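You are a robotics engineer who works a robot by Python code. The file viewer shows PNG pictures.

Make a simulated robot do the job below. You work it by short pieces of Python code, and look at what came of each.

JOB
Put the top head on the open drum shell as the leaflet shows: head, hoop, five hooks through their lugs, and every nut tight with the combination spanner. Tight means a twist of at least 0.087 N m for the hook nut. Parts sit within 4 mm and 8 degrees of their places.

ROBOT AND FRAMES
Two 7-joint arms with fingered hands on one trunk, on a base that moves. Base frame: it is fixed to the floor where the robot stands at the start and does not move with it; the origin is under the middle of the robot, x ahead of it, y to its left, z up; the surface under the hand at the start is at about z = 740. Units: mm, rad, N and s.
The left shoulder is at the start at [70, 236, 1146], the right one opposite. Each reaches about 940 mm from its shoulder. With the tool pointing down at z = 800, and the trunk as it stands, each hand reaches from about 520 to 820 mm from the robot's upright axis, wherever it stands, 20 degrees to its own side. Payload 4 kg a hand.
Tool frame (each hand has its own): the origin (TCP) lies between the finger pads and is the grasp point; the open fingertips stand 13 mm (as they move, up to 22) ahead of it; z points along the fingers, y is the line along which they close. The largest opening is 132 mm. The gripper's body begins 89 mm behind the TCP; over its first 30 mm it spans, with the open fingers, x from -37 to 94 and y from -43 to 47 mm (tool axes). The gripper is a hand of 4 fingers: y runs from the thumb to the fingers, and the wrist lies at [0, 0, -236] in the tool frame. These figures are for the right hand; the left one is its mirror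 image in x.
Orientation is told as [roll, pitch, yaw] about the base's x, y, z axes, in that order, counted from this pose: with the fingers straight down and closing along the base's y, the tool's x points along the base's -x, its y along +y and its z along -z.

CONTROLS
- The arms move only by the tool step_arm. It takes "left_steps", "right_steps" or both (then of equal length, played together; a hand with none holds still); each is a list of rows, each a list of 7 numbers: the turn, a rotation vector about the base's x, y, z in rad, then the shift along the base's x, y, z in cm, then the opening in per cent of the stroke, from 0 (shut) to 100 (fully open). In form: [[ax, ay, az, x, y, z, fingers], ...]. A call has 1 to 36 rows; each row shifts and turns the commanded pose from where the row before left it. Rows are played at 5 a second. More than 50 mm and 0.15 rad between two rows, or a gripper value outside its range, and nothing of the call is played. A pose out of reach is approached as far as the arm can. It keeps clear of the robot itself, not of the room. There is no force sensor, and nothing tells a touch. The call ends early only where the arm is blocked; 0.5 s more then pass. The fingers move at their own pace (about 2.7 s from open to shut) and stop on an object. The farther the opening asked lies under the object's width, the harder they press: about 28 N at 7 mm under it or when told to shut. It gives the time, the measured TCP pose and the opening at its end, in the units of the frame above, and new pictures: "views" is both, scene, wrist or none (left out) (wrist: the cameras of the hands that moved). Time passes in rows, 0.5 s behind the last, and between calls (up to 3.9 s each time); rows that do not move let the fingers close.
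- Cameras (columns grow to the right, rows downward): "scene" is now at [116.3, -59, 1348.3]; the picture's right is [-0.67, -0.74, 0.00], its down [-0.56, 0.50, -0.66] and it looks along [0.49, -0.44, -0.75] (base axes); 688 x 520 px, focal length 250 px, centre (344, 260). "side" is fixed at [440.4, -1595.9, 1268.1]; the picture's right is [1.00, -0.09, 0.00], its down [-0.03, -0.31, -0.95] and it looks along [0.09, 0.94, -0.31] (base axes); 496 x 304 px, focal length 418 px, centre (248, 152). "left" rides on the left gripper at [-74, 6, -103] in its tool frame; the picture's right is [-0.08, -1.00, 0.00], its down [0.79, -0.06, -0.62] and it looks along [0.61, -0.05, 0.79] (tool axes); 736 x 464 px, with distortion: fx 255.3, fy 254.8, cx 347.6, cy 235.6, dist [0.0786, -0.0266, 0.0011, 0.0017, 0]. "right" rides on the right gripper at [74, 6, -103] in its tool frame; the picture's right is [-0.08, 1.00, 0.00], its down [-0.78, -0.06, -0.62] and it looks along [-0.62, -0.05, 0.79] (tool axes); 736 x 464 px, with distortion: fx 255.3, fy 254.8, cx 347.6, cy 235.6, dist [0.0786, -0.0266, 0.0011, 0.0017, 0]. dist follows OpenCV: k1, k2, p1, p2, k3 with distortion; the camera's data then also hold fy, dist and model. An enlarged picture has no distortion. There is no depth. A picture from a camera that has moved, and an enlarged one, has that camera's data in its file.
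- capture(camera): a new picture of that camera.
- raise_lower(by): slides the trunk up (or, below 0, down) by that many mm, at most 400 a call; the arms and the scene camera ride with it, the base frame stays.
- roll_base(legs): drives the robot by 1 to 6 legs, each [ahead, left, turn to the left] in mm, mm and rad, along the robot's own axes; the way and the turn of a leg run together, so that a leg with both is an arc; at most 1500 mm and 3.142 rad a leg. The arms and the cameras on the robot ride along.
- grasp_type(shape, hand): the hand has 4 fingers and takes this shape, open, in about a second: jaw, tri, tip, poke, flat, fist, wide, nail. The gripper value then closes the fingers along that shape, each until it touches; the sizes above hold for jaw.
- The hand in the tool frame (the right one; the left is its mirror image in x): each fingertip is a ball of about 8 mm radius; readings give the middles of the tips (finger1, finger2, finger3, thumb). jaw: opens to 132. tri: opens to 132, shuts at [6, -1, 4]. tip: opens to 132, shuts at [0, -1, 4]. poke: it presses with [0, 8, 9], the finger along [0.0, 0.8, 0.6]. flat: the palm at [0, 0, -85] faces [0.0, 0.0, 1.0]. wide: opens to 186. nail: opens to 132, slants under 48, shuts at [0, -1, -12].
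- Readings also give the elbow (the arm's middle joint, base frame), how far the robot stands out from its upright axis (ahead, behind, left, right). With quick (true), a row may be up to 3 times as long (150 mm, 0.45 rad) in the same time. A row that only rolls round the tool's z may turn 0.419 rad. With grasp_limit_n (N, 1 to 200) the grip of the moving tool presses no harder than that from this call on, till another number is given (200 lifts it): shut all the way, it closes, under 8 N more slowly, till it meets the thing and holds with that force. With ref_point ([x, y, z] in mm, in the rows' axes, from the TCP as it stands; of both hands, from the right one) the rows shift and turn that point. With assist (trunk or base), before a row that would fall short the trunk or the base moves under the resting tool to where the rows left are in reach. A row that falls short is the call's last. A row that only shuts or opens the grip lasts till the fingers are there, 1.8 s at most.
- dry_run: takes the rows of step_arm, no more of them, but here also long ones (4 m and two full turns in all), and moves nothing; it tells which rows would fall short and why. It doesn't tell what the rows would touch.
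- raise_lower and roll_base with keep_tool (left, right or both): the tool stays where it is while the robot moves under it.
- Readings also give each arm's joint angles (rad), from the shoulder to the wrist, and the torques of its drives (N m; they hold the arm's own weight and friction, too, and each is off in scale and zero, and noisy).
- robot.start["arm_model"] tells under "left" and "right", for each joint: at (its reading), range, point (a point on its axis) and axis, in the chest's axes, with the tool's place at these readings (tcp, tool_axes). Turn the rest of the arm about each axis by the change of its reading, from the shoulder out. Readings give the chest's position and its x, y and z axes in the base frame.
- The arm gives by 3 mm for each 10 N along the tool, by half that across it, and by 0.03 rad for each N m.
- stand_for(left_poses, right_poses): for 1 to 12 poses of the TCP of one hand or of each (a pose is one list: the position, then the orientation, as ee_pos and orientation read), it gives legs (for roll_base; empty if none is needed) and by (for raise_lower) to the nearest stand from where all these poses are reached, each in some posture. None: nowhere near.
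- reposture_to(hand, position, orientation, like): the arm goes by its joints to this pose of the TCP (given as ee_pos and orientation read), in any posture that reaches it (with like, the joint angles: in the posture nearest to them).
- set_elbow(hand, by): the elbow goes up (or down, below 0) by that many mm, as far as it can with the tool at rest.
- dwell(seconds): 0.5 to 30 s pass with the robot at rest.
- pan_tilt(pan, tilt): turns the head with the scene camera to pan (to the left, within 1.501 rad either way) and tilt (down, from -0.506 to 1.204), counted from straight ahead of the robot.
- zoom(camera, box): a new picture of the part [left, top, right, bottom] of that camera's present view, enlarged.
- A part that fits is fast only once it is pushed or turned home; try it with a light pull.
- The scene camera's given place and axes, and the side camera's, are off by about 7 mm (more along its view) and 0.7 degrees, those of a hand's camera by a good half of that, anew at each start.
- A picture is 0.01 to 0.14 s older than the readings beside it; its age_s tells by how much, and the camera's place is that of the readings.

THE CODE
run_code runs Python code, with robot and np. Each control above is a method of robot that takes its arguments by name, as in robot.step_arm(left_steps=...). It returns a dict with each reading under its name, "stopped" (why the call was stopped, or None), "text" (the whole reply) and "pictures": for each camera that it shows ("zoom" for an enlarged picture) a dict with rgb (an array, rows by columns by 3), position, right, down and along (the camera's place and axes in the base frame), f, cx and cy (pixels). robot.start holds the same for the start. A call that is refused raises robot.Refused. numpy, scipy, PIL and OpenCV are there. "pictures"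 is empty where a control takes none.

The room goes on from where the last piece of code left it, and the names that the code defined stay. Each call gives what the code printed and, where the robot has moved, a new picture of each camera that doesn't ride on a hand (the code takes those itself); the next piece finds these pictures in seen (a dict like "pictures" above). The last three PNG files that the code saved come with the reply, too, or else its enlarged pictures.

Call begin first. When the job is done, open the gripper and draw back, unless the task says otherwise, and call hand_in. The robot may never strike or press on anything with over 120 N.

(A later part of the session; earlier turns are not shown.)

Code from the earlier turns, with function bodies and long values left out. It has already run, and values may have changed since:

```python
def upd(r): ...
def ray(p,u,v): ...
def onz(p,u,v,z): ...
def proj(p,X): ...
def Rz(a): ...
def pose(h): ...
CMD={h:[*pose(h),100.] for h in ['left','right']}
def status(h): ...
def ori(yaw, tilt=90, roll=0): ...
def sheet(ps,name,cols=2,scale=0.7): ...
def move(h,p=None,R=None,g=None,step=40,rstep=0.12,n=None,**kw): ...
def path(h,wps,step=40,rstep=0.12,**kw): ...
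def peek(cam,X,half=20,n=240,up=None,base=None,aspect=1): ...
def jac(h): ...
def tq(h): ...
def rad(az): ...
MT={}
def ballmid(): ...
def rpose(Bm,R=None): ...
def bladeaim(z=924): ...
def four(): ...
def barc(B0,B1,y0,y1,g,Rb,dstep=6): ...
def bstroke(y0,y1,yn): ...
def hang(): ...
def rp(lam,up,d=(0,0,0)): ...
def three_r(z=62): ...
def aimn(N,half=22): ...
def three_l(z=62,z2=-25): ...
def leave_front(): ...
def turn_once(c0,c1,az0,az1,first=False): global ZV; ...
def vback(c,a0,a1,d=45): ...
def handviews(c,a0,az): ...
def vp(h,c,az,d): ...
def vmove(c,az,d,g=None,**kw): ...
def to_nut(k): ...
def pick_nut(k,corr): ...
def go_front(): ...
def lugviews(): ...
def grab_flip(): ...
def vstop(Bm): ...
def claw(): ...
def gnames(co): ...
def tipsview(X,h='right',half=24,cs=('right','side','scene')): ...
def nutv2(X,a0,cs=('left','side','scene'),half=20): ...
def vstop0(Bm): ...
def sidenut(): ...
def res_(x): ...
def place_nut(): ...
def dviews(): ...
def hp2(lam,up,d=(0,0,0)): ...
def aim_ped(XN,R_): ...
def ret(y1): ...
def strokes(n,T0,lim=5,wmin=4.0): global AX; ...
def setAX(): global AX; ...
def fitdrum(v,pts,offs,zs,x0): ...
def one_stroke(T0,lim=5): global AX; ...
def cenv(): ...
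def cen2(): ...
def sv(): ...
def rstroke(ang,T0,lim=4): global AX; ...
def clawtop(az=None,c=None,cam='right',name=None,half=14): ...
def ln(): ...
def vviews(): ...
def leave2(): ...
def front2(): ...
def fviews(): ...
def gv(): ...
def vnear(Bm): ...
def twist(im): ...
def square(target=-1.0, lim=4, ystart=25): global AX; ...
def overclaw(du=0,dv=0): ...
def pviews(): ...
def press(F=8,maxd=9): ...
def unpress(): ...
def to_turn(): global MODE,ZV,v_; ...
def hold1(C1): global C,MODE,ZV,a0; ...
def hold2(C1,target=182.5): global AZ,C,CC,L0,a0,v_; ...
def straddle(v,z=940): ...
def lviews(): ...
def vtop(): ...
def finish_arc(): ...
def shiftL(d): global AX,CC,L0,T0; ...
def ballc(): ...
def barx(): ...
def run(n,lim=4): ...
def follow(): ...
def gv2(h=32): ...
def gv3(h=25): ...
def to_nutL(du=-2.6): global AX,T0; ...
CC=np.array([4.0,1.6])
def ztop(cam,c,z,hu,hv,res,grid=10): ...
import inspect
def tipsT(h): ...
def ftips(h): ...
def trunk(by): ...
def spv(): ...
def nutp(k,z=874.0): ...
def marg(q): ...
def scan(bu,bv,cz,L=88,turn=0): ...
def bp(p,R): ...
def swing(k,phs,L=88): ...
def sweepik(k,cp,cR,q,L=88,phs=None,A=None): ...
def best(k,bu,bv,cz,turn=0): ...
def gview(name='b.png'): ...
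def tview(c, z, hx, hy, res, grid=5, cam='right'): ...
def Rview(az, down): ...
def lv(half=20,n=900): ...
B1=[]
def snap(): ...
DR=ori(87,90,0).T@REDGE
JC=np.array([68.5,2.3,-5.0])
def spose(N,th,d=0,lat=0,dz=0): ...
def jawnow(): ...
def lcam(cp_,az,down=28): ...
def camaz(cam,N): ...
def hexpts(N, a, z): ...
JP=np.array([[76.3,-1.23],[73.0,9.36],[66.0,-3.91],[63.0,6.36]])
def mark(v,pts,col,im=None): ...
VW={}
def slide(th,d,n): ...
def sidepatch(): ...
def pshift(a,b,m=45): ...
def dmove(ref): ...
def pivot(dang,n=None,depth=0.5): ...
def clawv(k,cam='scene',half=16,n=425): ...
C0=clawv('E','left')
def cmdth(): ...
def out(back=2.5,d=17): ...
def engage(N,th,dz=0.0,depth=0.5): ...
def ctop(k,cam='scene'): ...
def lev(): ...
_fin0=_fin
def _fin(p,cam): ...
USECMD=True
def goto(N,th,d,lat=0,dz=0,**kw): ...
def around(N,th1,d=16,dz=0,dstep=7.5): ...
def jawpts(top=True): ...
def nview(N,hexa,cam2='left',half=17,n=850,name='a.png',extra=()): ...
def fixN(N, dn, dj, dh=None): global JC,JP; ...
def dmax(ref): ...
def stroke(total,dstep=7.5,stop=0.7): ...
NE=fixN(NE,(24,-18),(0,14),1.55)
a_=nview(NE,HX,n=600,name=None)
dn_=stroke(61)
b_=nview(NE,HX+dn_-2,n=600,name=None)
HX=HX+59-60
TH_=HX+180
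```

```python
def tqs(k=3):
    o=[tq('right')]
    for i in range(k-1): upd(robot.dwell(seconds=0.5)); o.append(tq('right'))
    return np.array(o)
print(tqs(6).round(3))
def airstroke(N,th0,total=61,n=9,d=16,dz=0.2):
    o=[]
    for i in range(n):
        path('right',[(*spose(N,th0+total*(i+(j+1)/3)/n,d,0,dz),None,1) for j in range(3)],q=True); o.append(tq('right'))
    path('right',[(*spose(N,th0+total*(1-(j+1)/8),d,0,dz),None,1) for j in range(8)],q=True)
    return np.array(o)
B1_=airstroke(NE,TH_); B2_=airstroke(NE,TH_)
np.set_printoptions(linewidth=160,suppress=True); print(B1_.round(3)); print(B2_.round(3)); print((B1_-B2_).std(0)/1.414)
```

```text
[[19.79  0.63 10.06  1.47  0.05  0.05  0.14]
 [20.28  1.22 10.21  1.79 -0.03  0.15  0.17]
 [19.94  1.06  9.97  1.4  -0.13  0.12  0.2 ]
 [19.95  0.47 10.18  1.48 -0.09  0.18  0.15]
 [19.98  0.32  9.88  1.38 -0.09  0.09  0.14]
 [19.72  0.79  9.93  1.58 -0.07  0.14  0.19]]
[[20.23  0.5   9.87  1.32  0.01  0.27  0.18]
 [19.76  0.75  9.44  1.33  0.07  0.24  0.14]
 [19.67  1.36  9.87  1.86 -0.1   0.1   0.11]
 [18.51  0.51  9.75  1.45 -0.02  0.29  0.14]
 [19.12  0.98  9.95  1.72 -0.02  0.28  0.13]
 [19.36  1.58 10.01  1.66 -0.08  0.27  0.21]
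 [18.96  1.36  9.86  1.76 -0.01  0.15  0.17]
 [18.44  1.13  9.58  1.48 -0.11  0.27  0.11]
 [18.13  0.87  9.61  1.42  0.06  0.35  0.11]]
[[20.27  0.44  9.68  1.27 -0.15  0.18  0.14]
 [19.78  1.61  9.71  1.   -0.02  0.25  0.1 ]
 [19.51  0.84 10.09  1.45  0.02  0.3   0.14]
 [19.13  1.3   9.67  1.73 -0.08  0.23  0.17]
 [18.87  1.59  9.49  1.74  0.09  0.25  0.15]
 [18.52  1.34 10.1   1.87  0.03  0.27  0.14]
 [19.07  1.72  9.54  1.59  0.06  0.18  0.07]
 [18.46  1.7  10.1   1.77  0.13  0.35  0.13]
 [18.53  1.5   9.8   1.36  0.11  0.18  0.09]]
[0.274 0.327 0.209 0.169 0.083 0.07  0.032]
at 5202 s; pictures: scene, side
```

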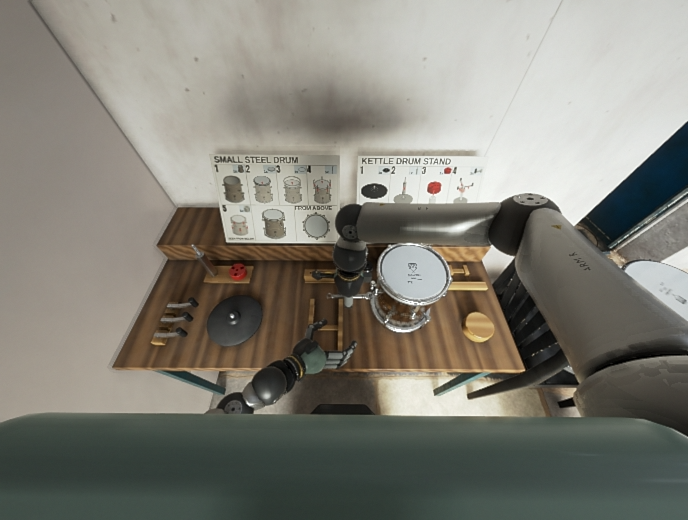

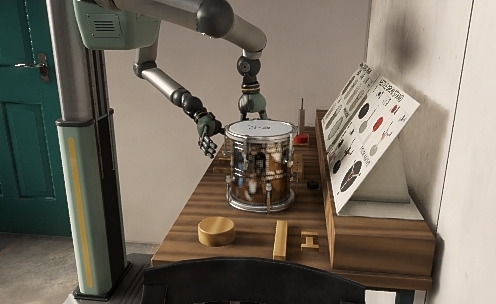

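```python
SG=np.array([0.25,0.33,0.16,0.17,0.065,0.06,0.028])
def wrench(dt,k=1):
    # dt: mean of loaded minus unloaded drive torques over k readings; returns force on the drum and twist on the nut (anticlockwise from above)
    J=jac('right'); p_=pose('right')[0]; r_=(jawnow()[0]-CMD['right'][0])/1000
    Jv=J[:3]+np.cross(J[3:].T,r_).T; A=np.c_[Jv.T,J[3:].T]; s=np.sqrt(SG**2/k+(0.25*SG)**2)
    Pr=np.diag([1/10,1/10,1/5,1/0.05,1/0.05,1/2.]); M=np.vstack([A/s[:,None],Pr]); w=np.linalg.lstsq(M,np.r_[dt/s,np.zeros(6)],rcond=None)[0]; sd=np.sqrt(np.diag(np.linalg.inv(M.T@M)))
    return w,sd
def airbase(N,th0,a0,a1,n=12,d=16,dz=0.2):
    path('right',[(*spose(N,th0+a0*(j+1)/3,d,0,dz),None,1) for j in range(3)],q=True); o=[]
    for i in range(n): path('right',[(*spose(N,th0+a0+(a1-a0)*(i+1)/n,d,0,dz),None,1)],q=True); o.append(tq('right'))
    path('right',[(*spose(N,th0+a1*(1-(j+1)/4),d,0,dz),None,1) for j in range(4)],q=True); return np.array(o)
def loaded(a0,a1,n=12):
    pivot(a0); o=[]
    for i in range(n): pivot((a1-a0)/n,n=1); o.append(tq('right'))
    return np.array(o)
def report(L_,B_):
    w,sd=wrench(L_.mean(0)-B_.mean(0),len(L_)/2); print('F',w[:3].round(2),'tilt',w[3:5].round(3),'TWIST %.3f +- %.3f'%(w[5],sd[5]),'| dt',(L_.mean(0)-B_.mean(0)).round(3)); return w
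NE=fixN(NE,(23,-5),(-31,30),1.4)
BB=airbase(NE,TH_,6,14)
tv0=tview([-35,0],3,45,20,0.1)
engage(NE,TH_,dz=0.2); a_=nview(NE,HX,n=600,name=None); ref=sidepatch()
LL=loaded(6,14); report(LL,BB); print(dmax(ref)); print(LL[:,6].round(2))
b_=nview(NE,HX+12,n=600,name=None); sheet(a_+b_,'b.png',2,1); sheet([B1[3],tv0,tview([-35,0],3,45,20,0.1)],'c.png',3,1)
```

```text
dN [-0.9 -0.6 -0.1] dJ [ 0.   1.2 -1.5] JC [69.   3.5 -7.2] -> jaw rel nut [-16.    2.2  -1.2]
jaw rel nut: along -0.5 lat -0.0 dz 0.2  jaw az 105.8 hex 105.8
F [-0.64 -1.33  0.12] tilt [0.027 0.105] TWIST 0.057 +- 0.018 | dt [-0.362  0.667 -0.473 -0.167 -0.437  0.235  0.009]
(np.float64(0.0), '(0.0,0.0|0.98) (0.0,0.0|1.00) (0.0,0.0|0.99) (0.0,0.0|1.00)')
[0.24 0.24 0.14 0.16 0.13 0.14 0.16 0.16 0.19 0.2  0.13 0.12]
jaw rel nut: along -0.5 lat 0.0 dz 0.2  jaw az 119.8 hex 117.8
at 5220 s; pictures: scene, side, b.png, c.png
```

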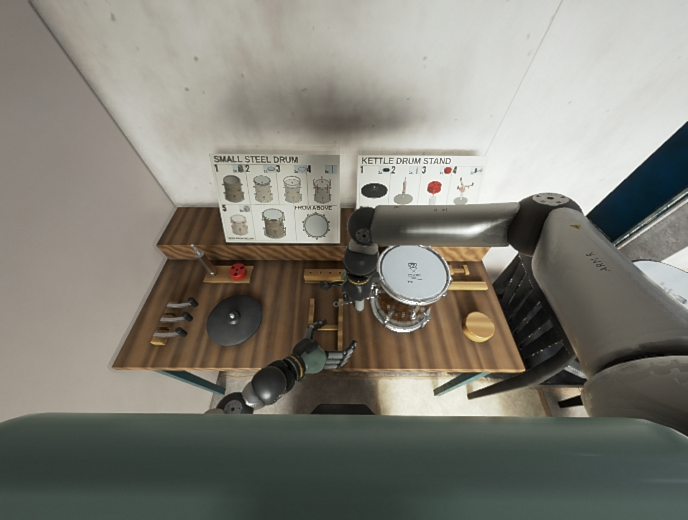

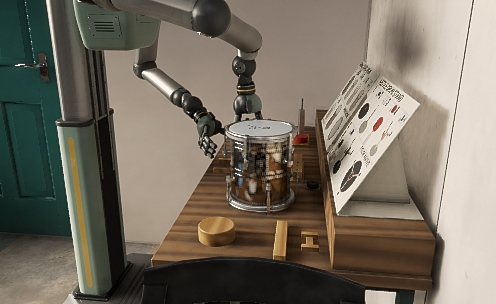

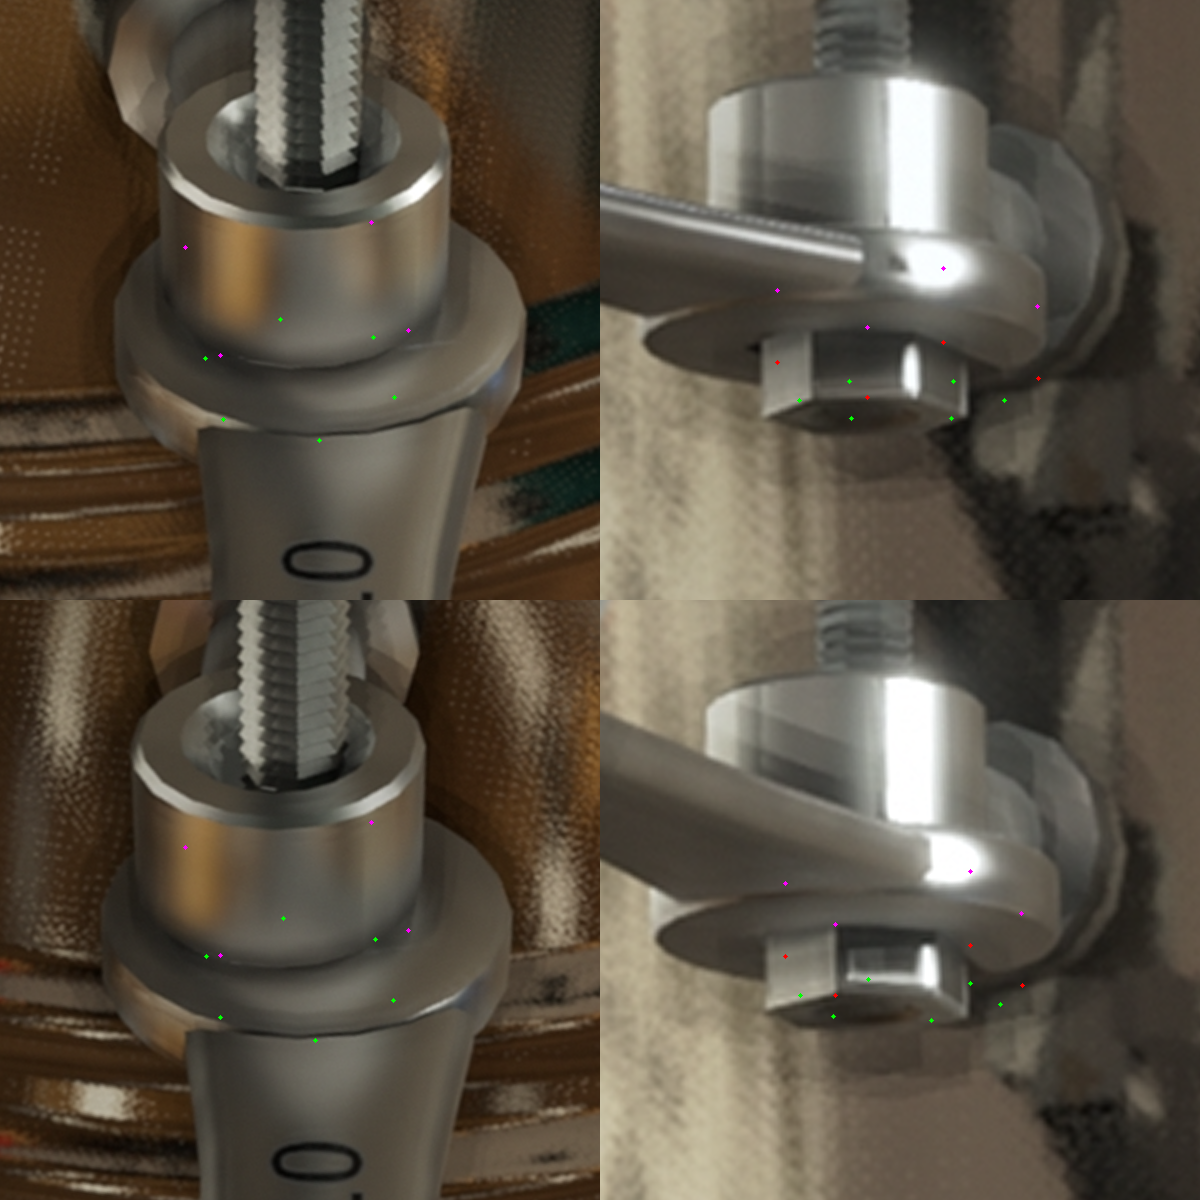

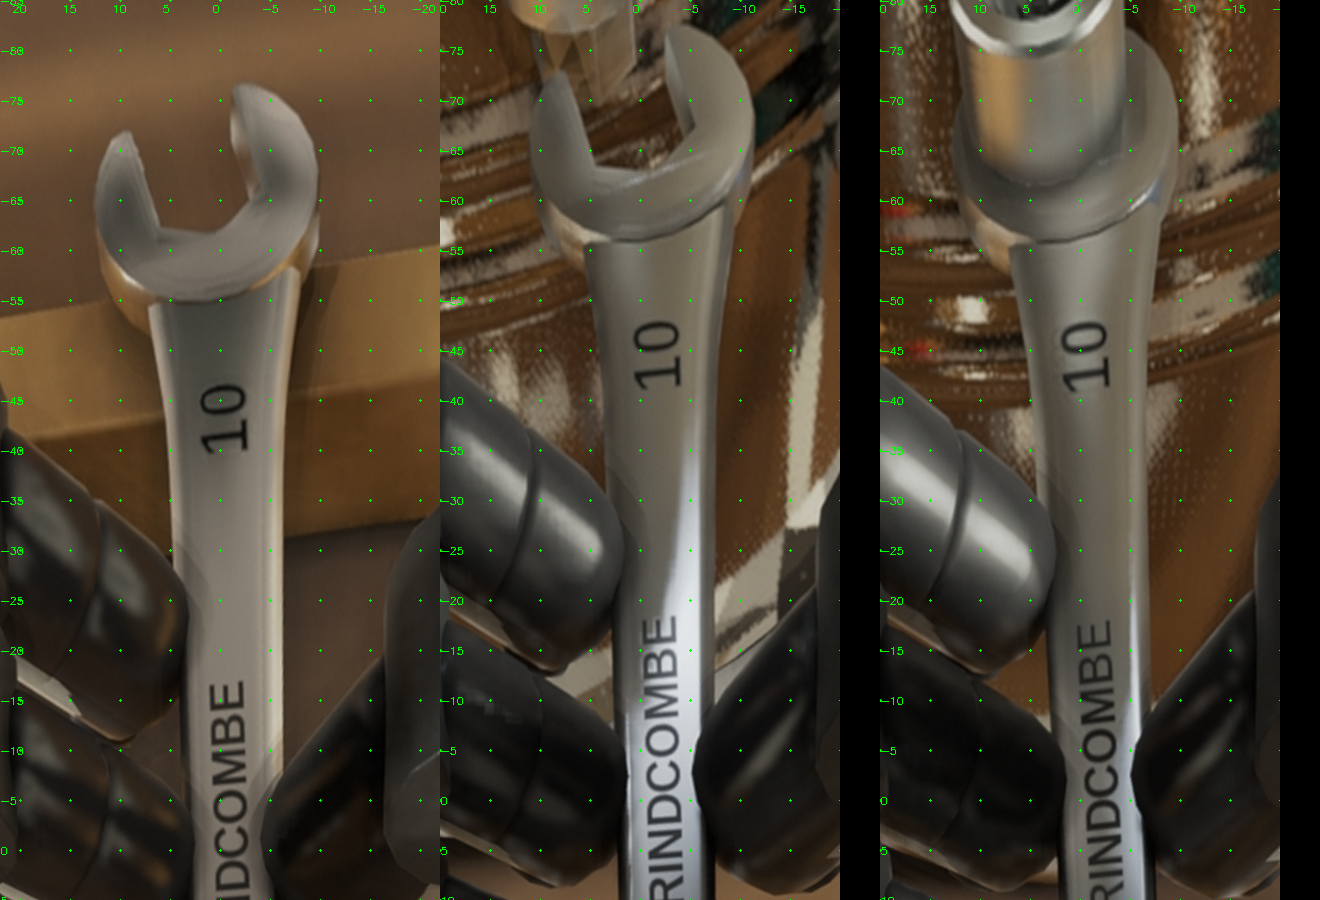

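```python
src=inspect.getsource(tview).replace("p_,R_=pose('right'); b=cap(cam)","p_,R_=CMD['right'][0],CMD['right'][1]; b=cap(cam)"); exec(src)
pivot(14,n=3); k1=clawv('E','left',half=10,n=600)
pivot(33,n=6); L2=tqs(8); w_=report(L2,np.vstack([B1_[-2:],B2_[-2:]]))
out(); HX=HX+59-60; TH_=HX+180; around(NE,TH_,dz=0.2); nview(NE,HX); sheet([k1,clawv('E','left',half=10,n=600),ctop('E')],'c.png',3,1)
```

```text
F [-0.04 -2.02 -0.87] tilt [ 0.005 -0.016] TWIST 0.029 +- 0.020 | dt [-0.346  1.039 -1.025 -0.379 -0.584 -0.04   0.101]
right pos [-35.8 185.1 883.2] rpy [  5.   -0.1 -90.8] w 6.9 | err [1.5 1.2 0.8] [-0.1 -0.   0. ] g 0 q [ 1.33  0.23 -1.74  1.6  -1.33 -0.33  2.94] t 5230.6
jaw rel nut: along -16.0 lat -0.0 dz 0.2  jaw az 104.8 hex 104.8
at 5231 s; pictures: scene, side, a.png, c.png
```

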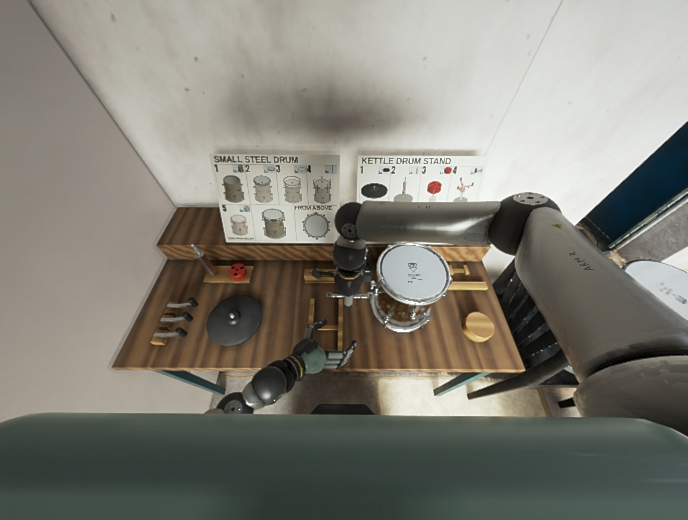

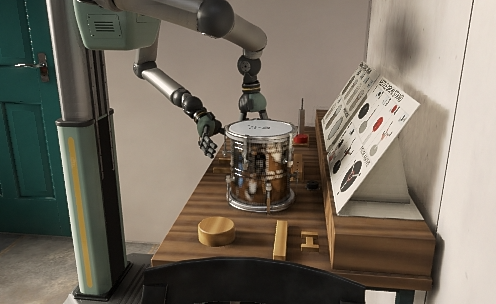

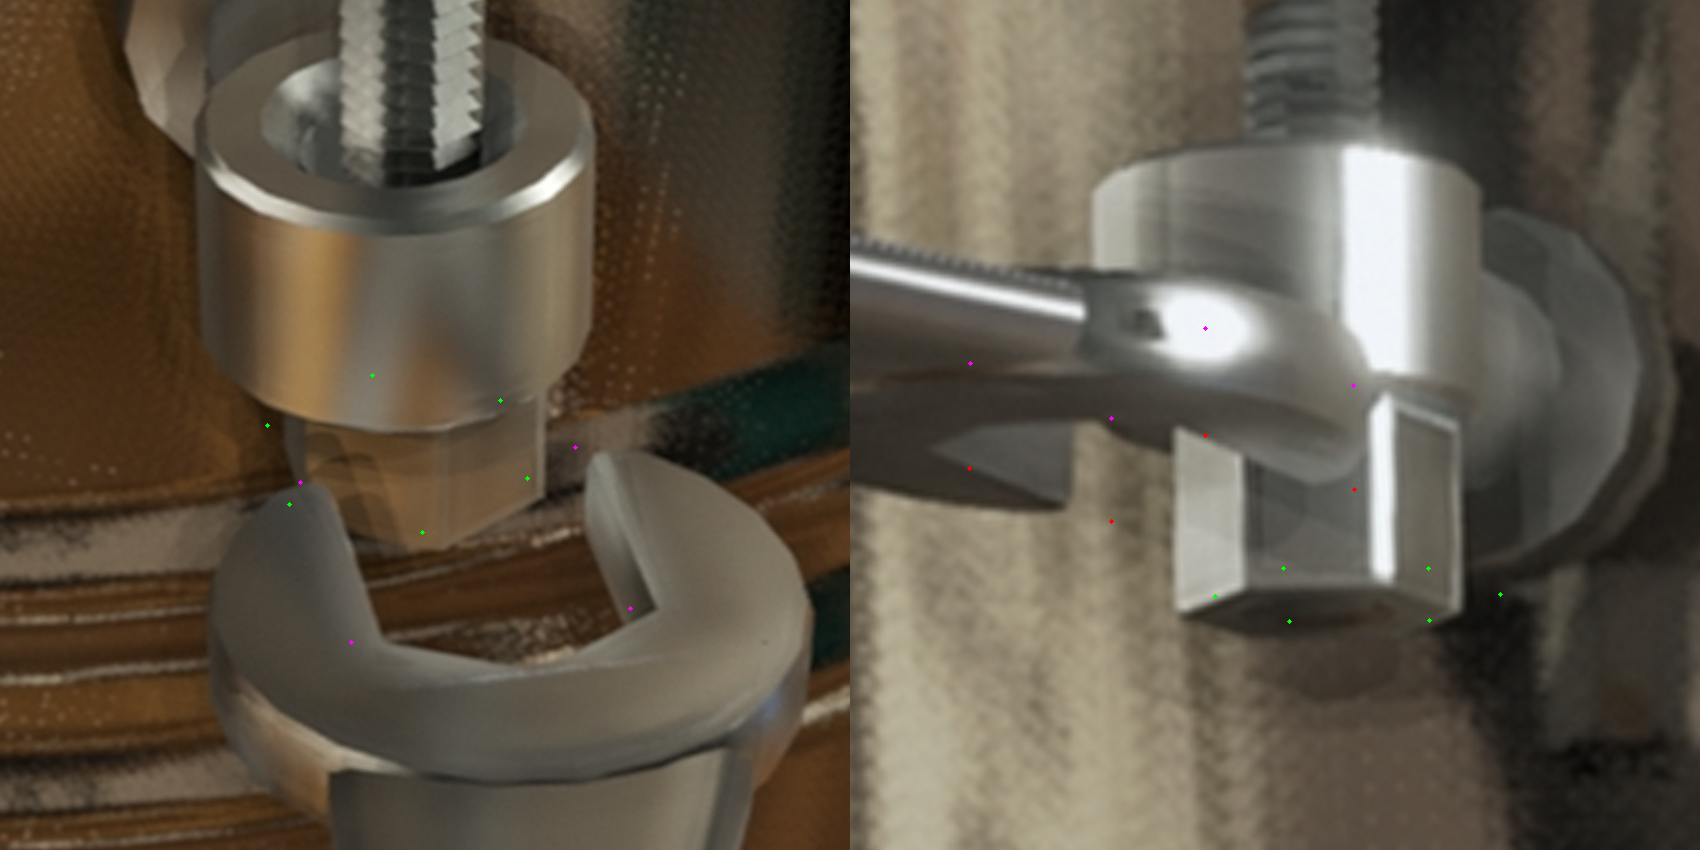

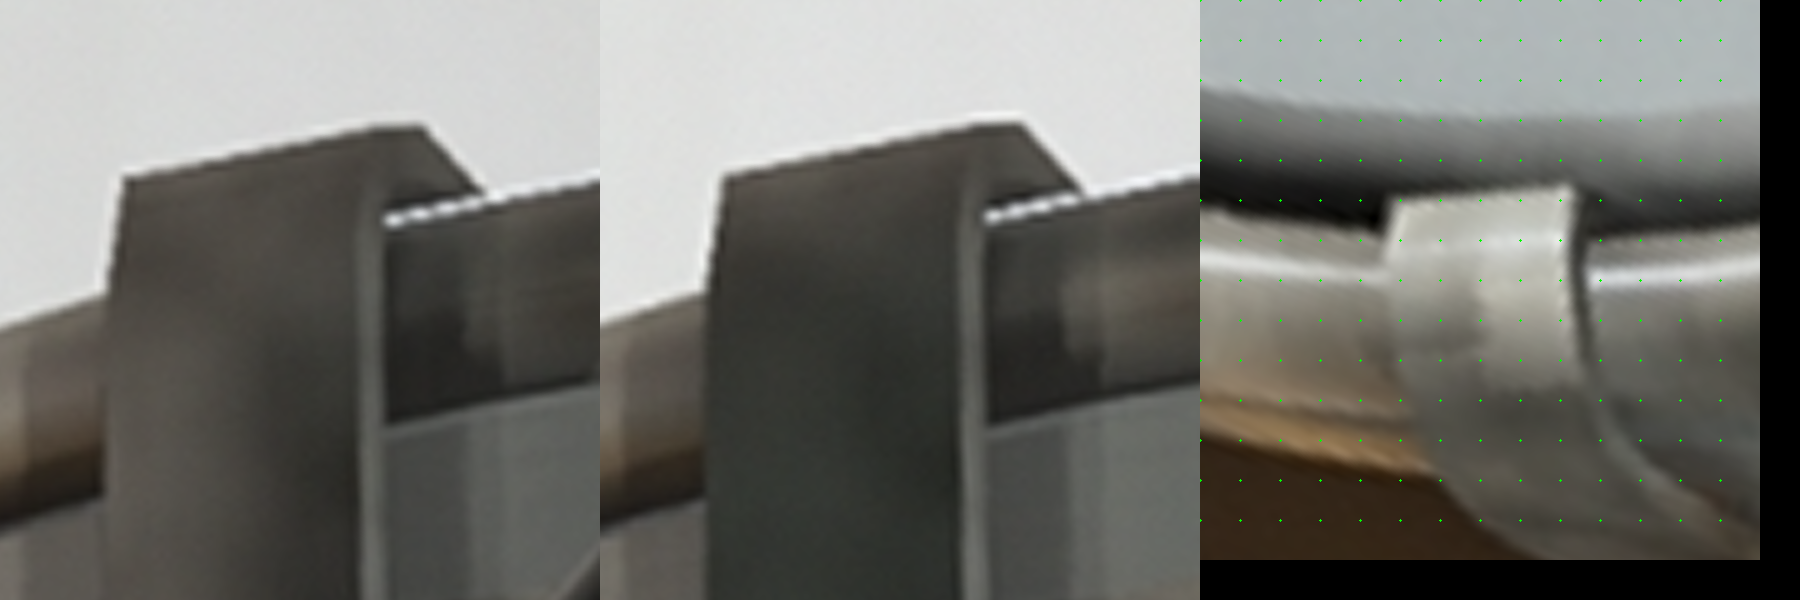

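```python
cE=clawv('E','left')
goto(NE,TH_,30,n=3)
move('left',*lcam([-260,400,825],300),step=20,rstep=0.1)
def orbit(az0,az1,R=215,z=880,dstep=7):
    n=int(np.ceil(abs(az1-az0)/dstep)); path('right',[(np.r_[CC,z]+rad(a)*R,ori(a-180,90,0)@DR,None,None) for a in np.linspace(az0,az1,n+1)],step=30,rstep=0.13)
orbit(105,180)
NA=nutp('A',874.6)
sheet([peek('right',NA,16,500),peek('side',NA,16,500),peek('left',NA,16,500),C0,cE,ctop('A'),peek('side',np.r_[CC,945]+[-94,0,0],22,500),peek('side',np.r_[CC,945]+[94,0,0],22,500),peek('scene',np.r_[CC,955],115,500)],'a.png',3,1)
print(camaz('right',NA))
```

```text
left pos [-192.1  293.8  843.6] rpy [ -0.4  61.8 120.2] w 90.7 | err [-0.1 -0.3  1.6] [ 0.2 -0.1  0.6] g 70 q [-0.47  0.84 -0.47  2.03 -0.33  0.   -1.29] t 5233.8
right pos [-210.3    0.7  880.1] rpy [5.3 0.3 0. ] w 7.3 | err [ 0.7 -0.9  0.1] [0.3 0.3 0. ] g 0 q [ 1.38  0.91 -2.02  2.31 -1.08 -0.46  1.28] t 5237.1
182.6771230220986
at 5237 s; pictures: scene, side, a.png
```

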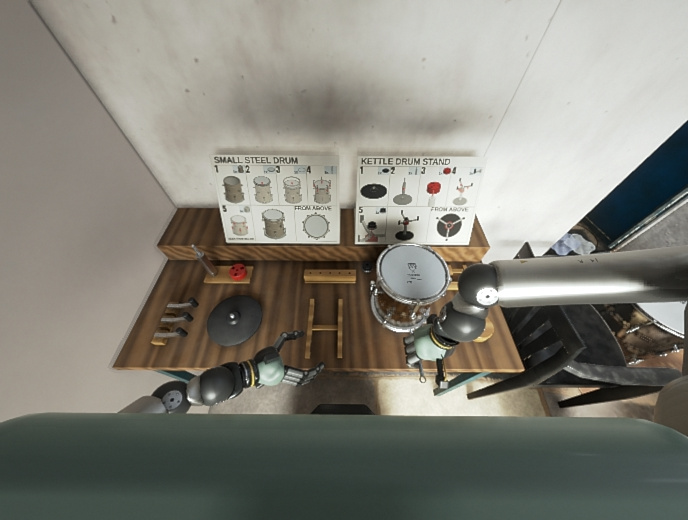

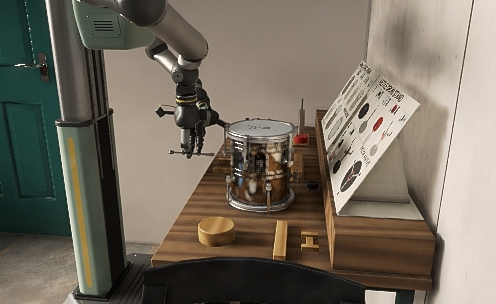

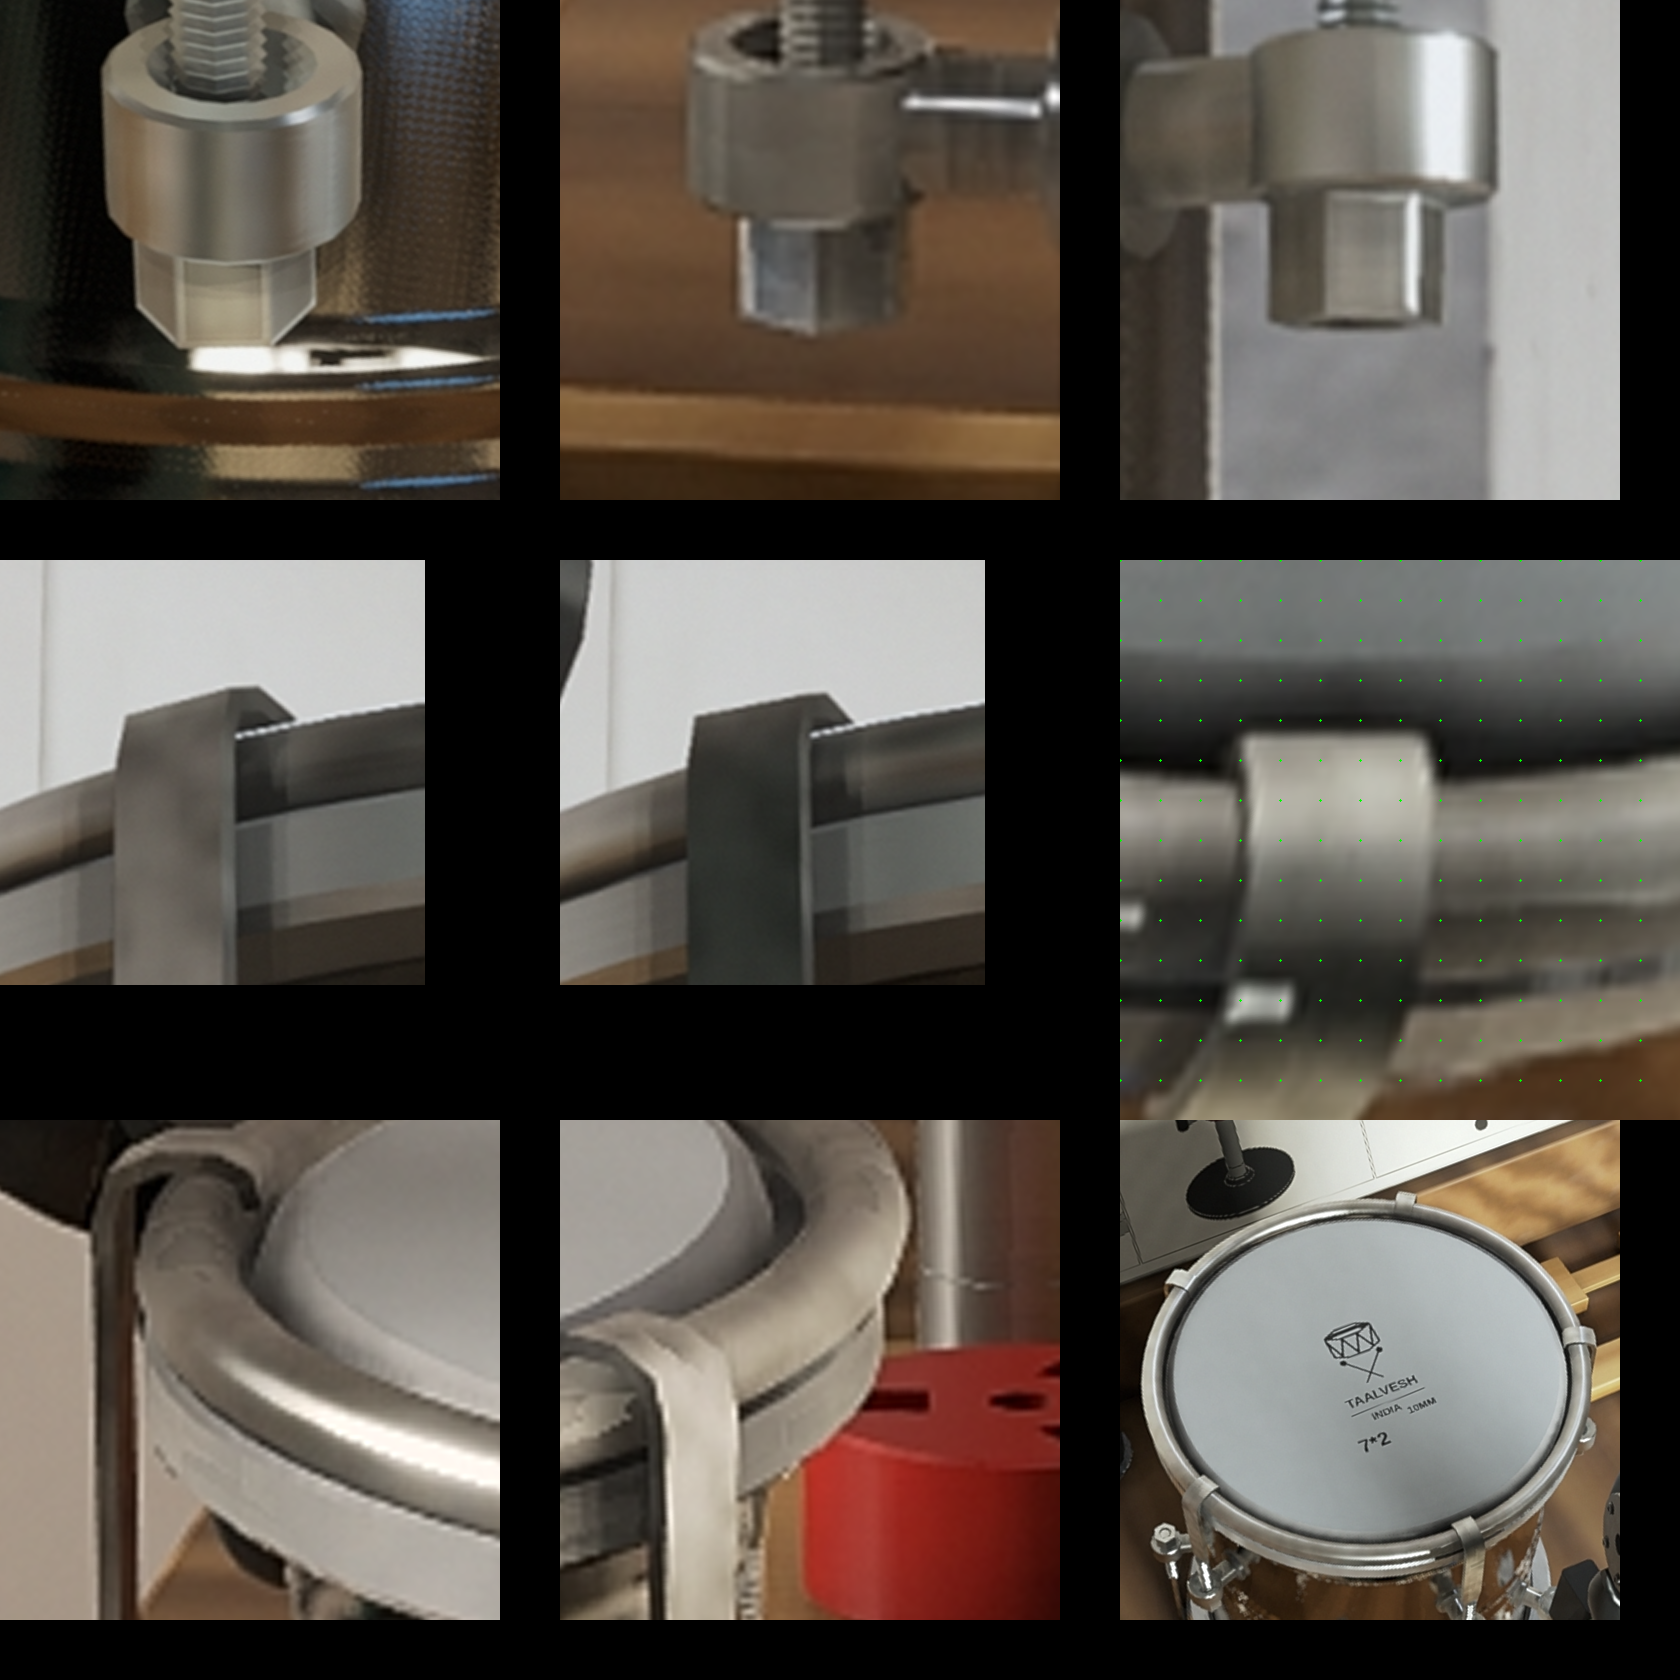

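```python
NA=nutp('A',874.6)+[1,0.5,0]; HX=212.3; TH_=HX+180
around(NA,TH_); nview(NA,HX,cam2='left')
```

```text
right pos [-180.1  -30.7  880.9] rpy [ 5.6  0.1 16.5] w 7.3 | err [-0.2 -1.  -0.9] [ 0.5  0.2 -0.2] g 0 q [ 1.46  0.98 -2.05  2.22 -1.06 -0.33  0.86] t 5238.1
jaw rel nut: along -16.0 lat -0.0 dz 0.0  jaw az 212.3 hex 212.3
at 5238 s; pictures: scene, side, a.png
```

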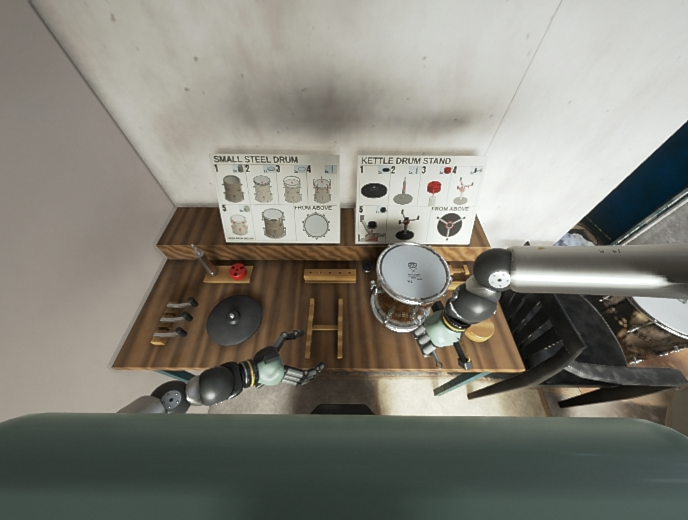

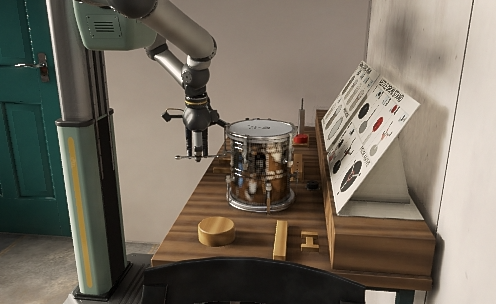

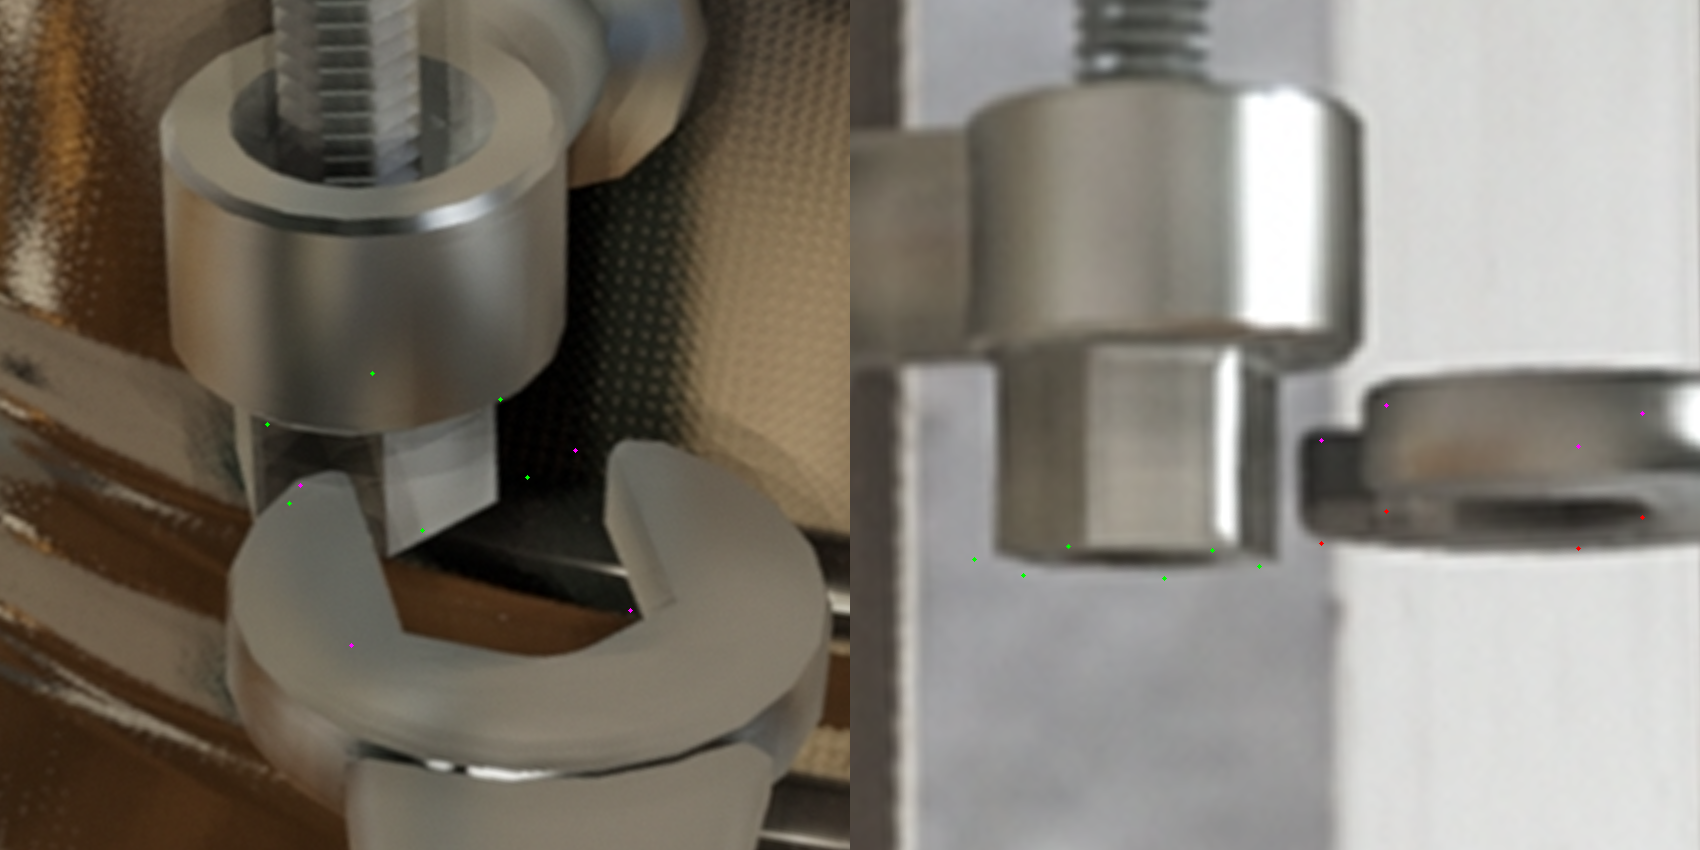

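```python
NA=fixN(NA,(-32,23),(47,-11),-0.3)
ref=sidepatch(); k0=clawv('A','side',half=10,n=560)
engage(NA,TH_,dz=0.0); a_=nview(NA,HX,n=600,name=None)
pivot(27,n=5); print(dmax(ref)); b_=nview(NA,HX+25,n=600,name=None); sheet(a_+b_,'b.png',2,1)
out(); HX=HX+25-60; TH_=HX+180; around(NA,TH_); nview(NA,HX); sheet([k0,clawv('A','side',half=10,n=560),ctop('A')],'c.png',3,1)
```

```text
dN [-2.4  0.4  0.3] dJ [ 0.  -1.8  0.6] JC [69.   1.7 -6.5] -> jaw rel nut [-14.7  -3.4   0.3]
jaw rel nut: along -0.5 lat 0.0 dz 0.0  jaw az 212.3 hex 212.3
(np.float64(3.046309242345563), '(4.4,-1.0|0.54) (2.8,-1.2|0.97) (1.8,-0.8|0.81) (1.4,-0.4|0.96)')
jaw rel nut: along -0.5 lat 0.0 dz 0.0  jaw az 239.3 hex 237.3
right pos [-184.1   23.5  881.8] rpy [  5.7   0.2 -18.4] w 6.8 | err [1.6 0.1 0.3] [ 0.7 -0.  -0.1] g 0 q [ 1.37  0.83 -1.98  2.26 -1.09 -0.46  1.65] t 5246.5
jaw rel nut: along -16.0 lat -0.0 dz 0.0  jaw az 177.3 hex 177.3
at 5246 s; pictures: scene, side, b.png, a.png, c.png
```

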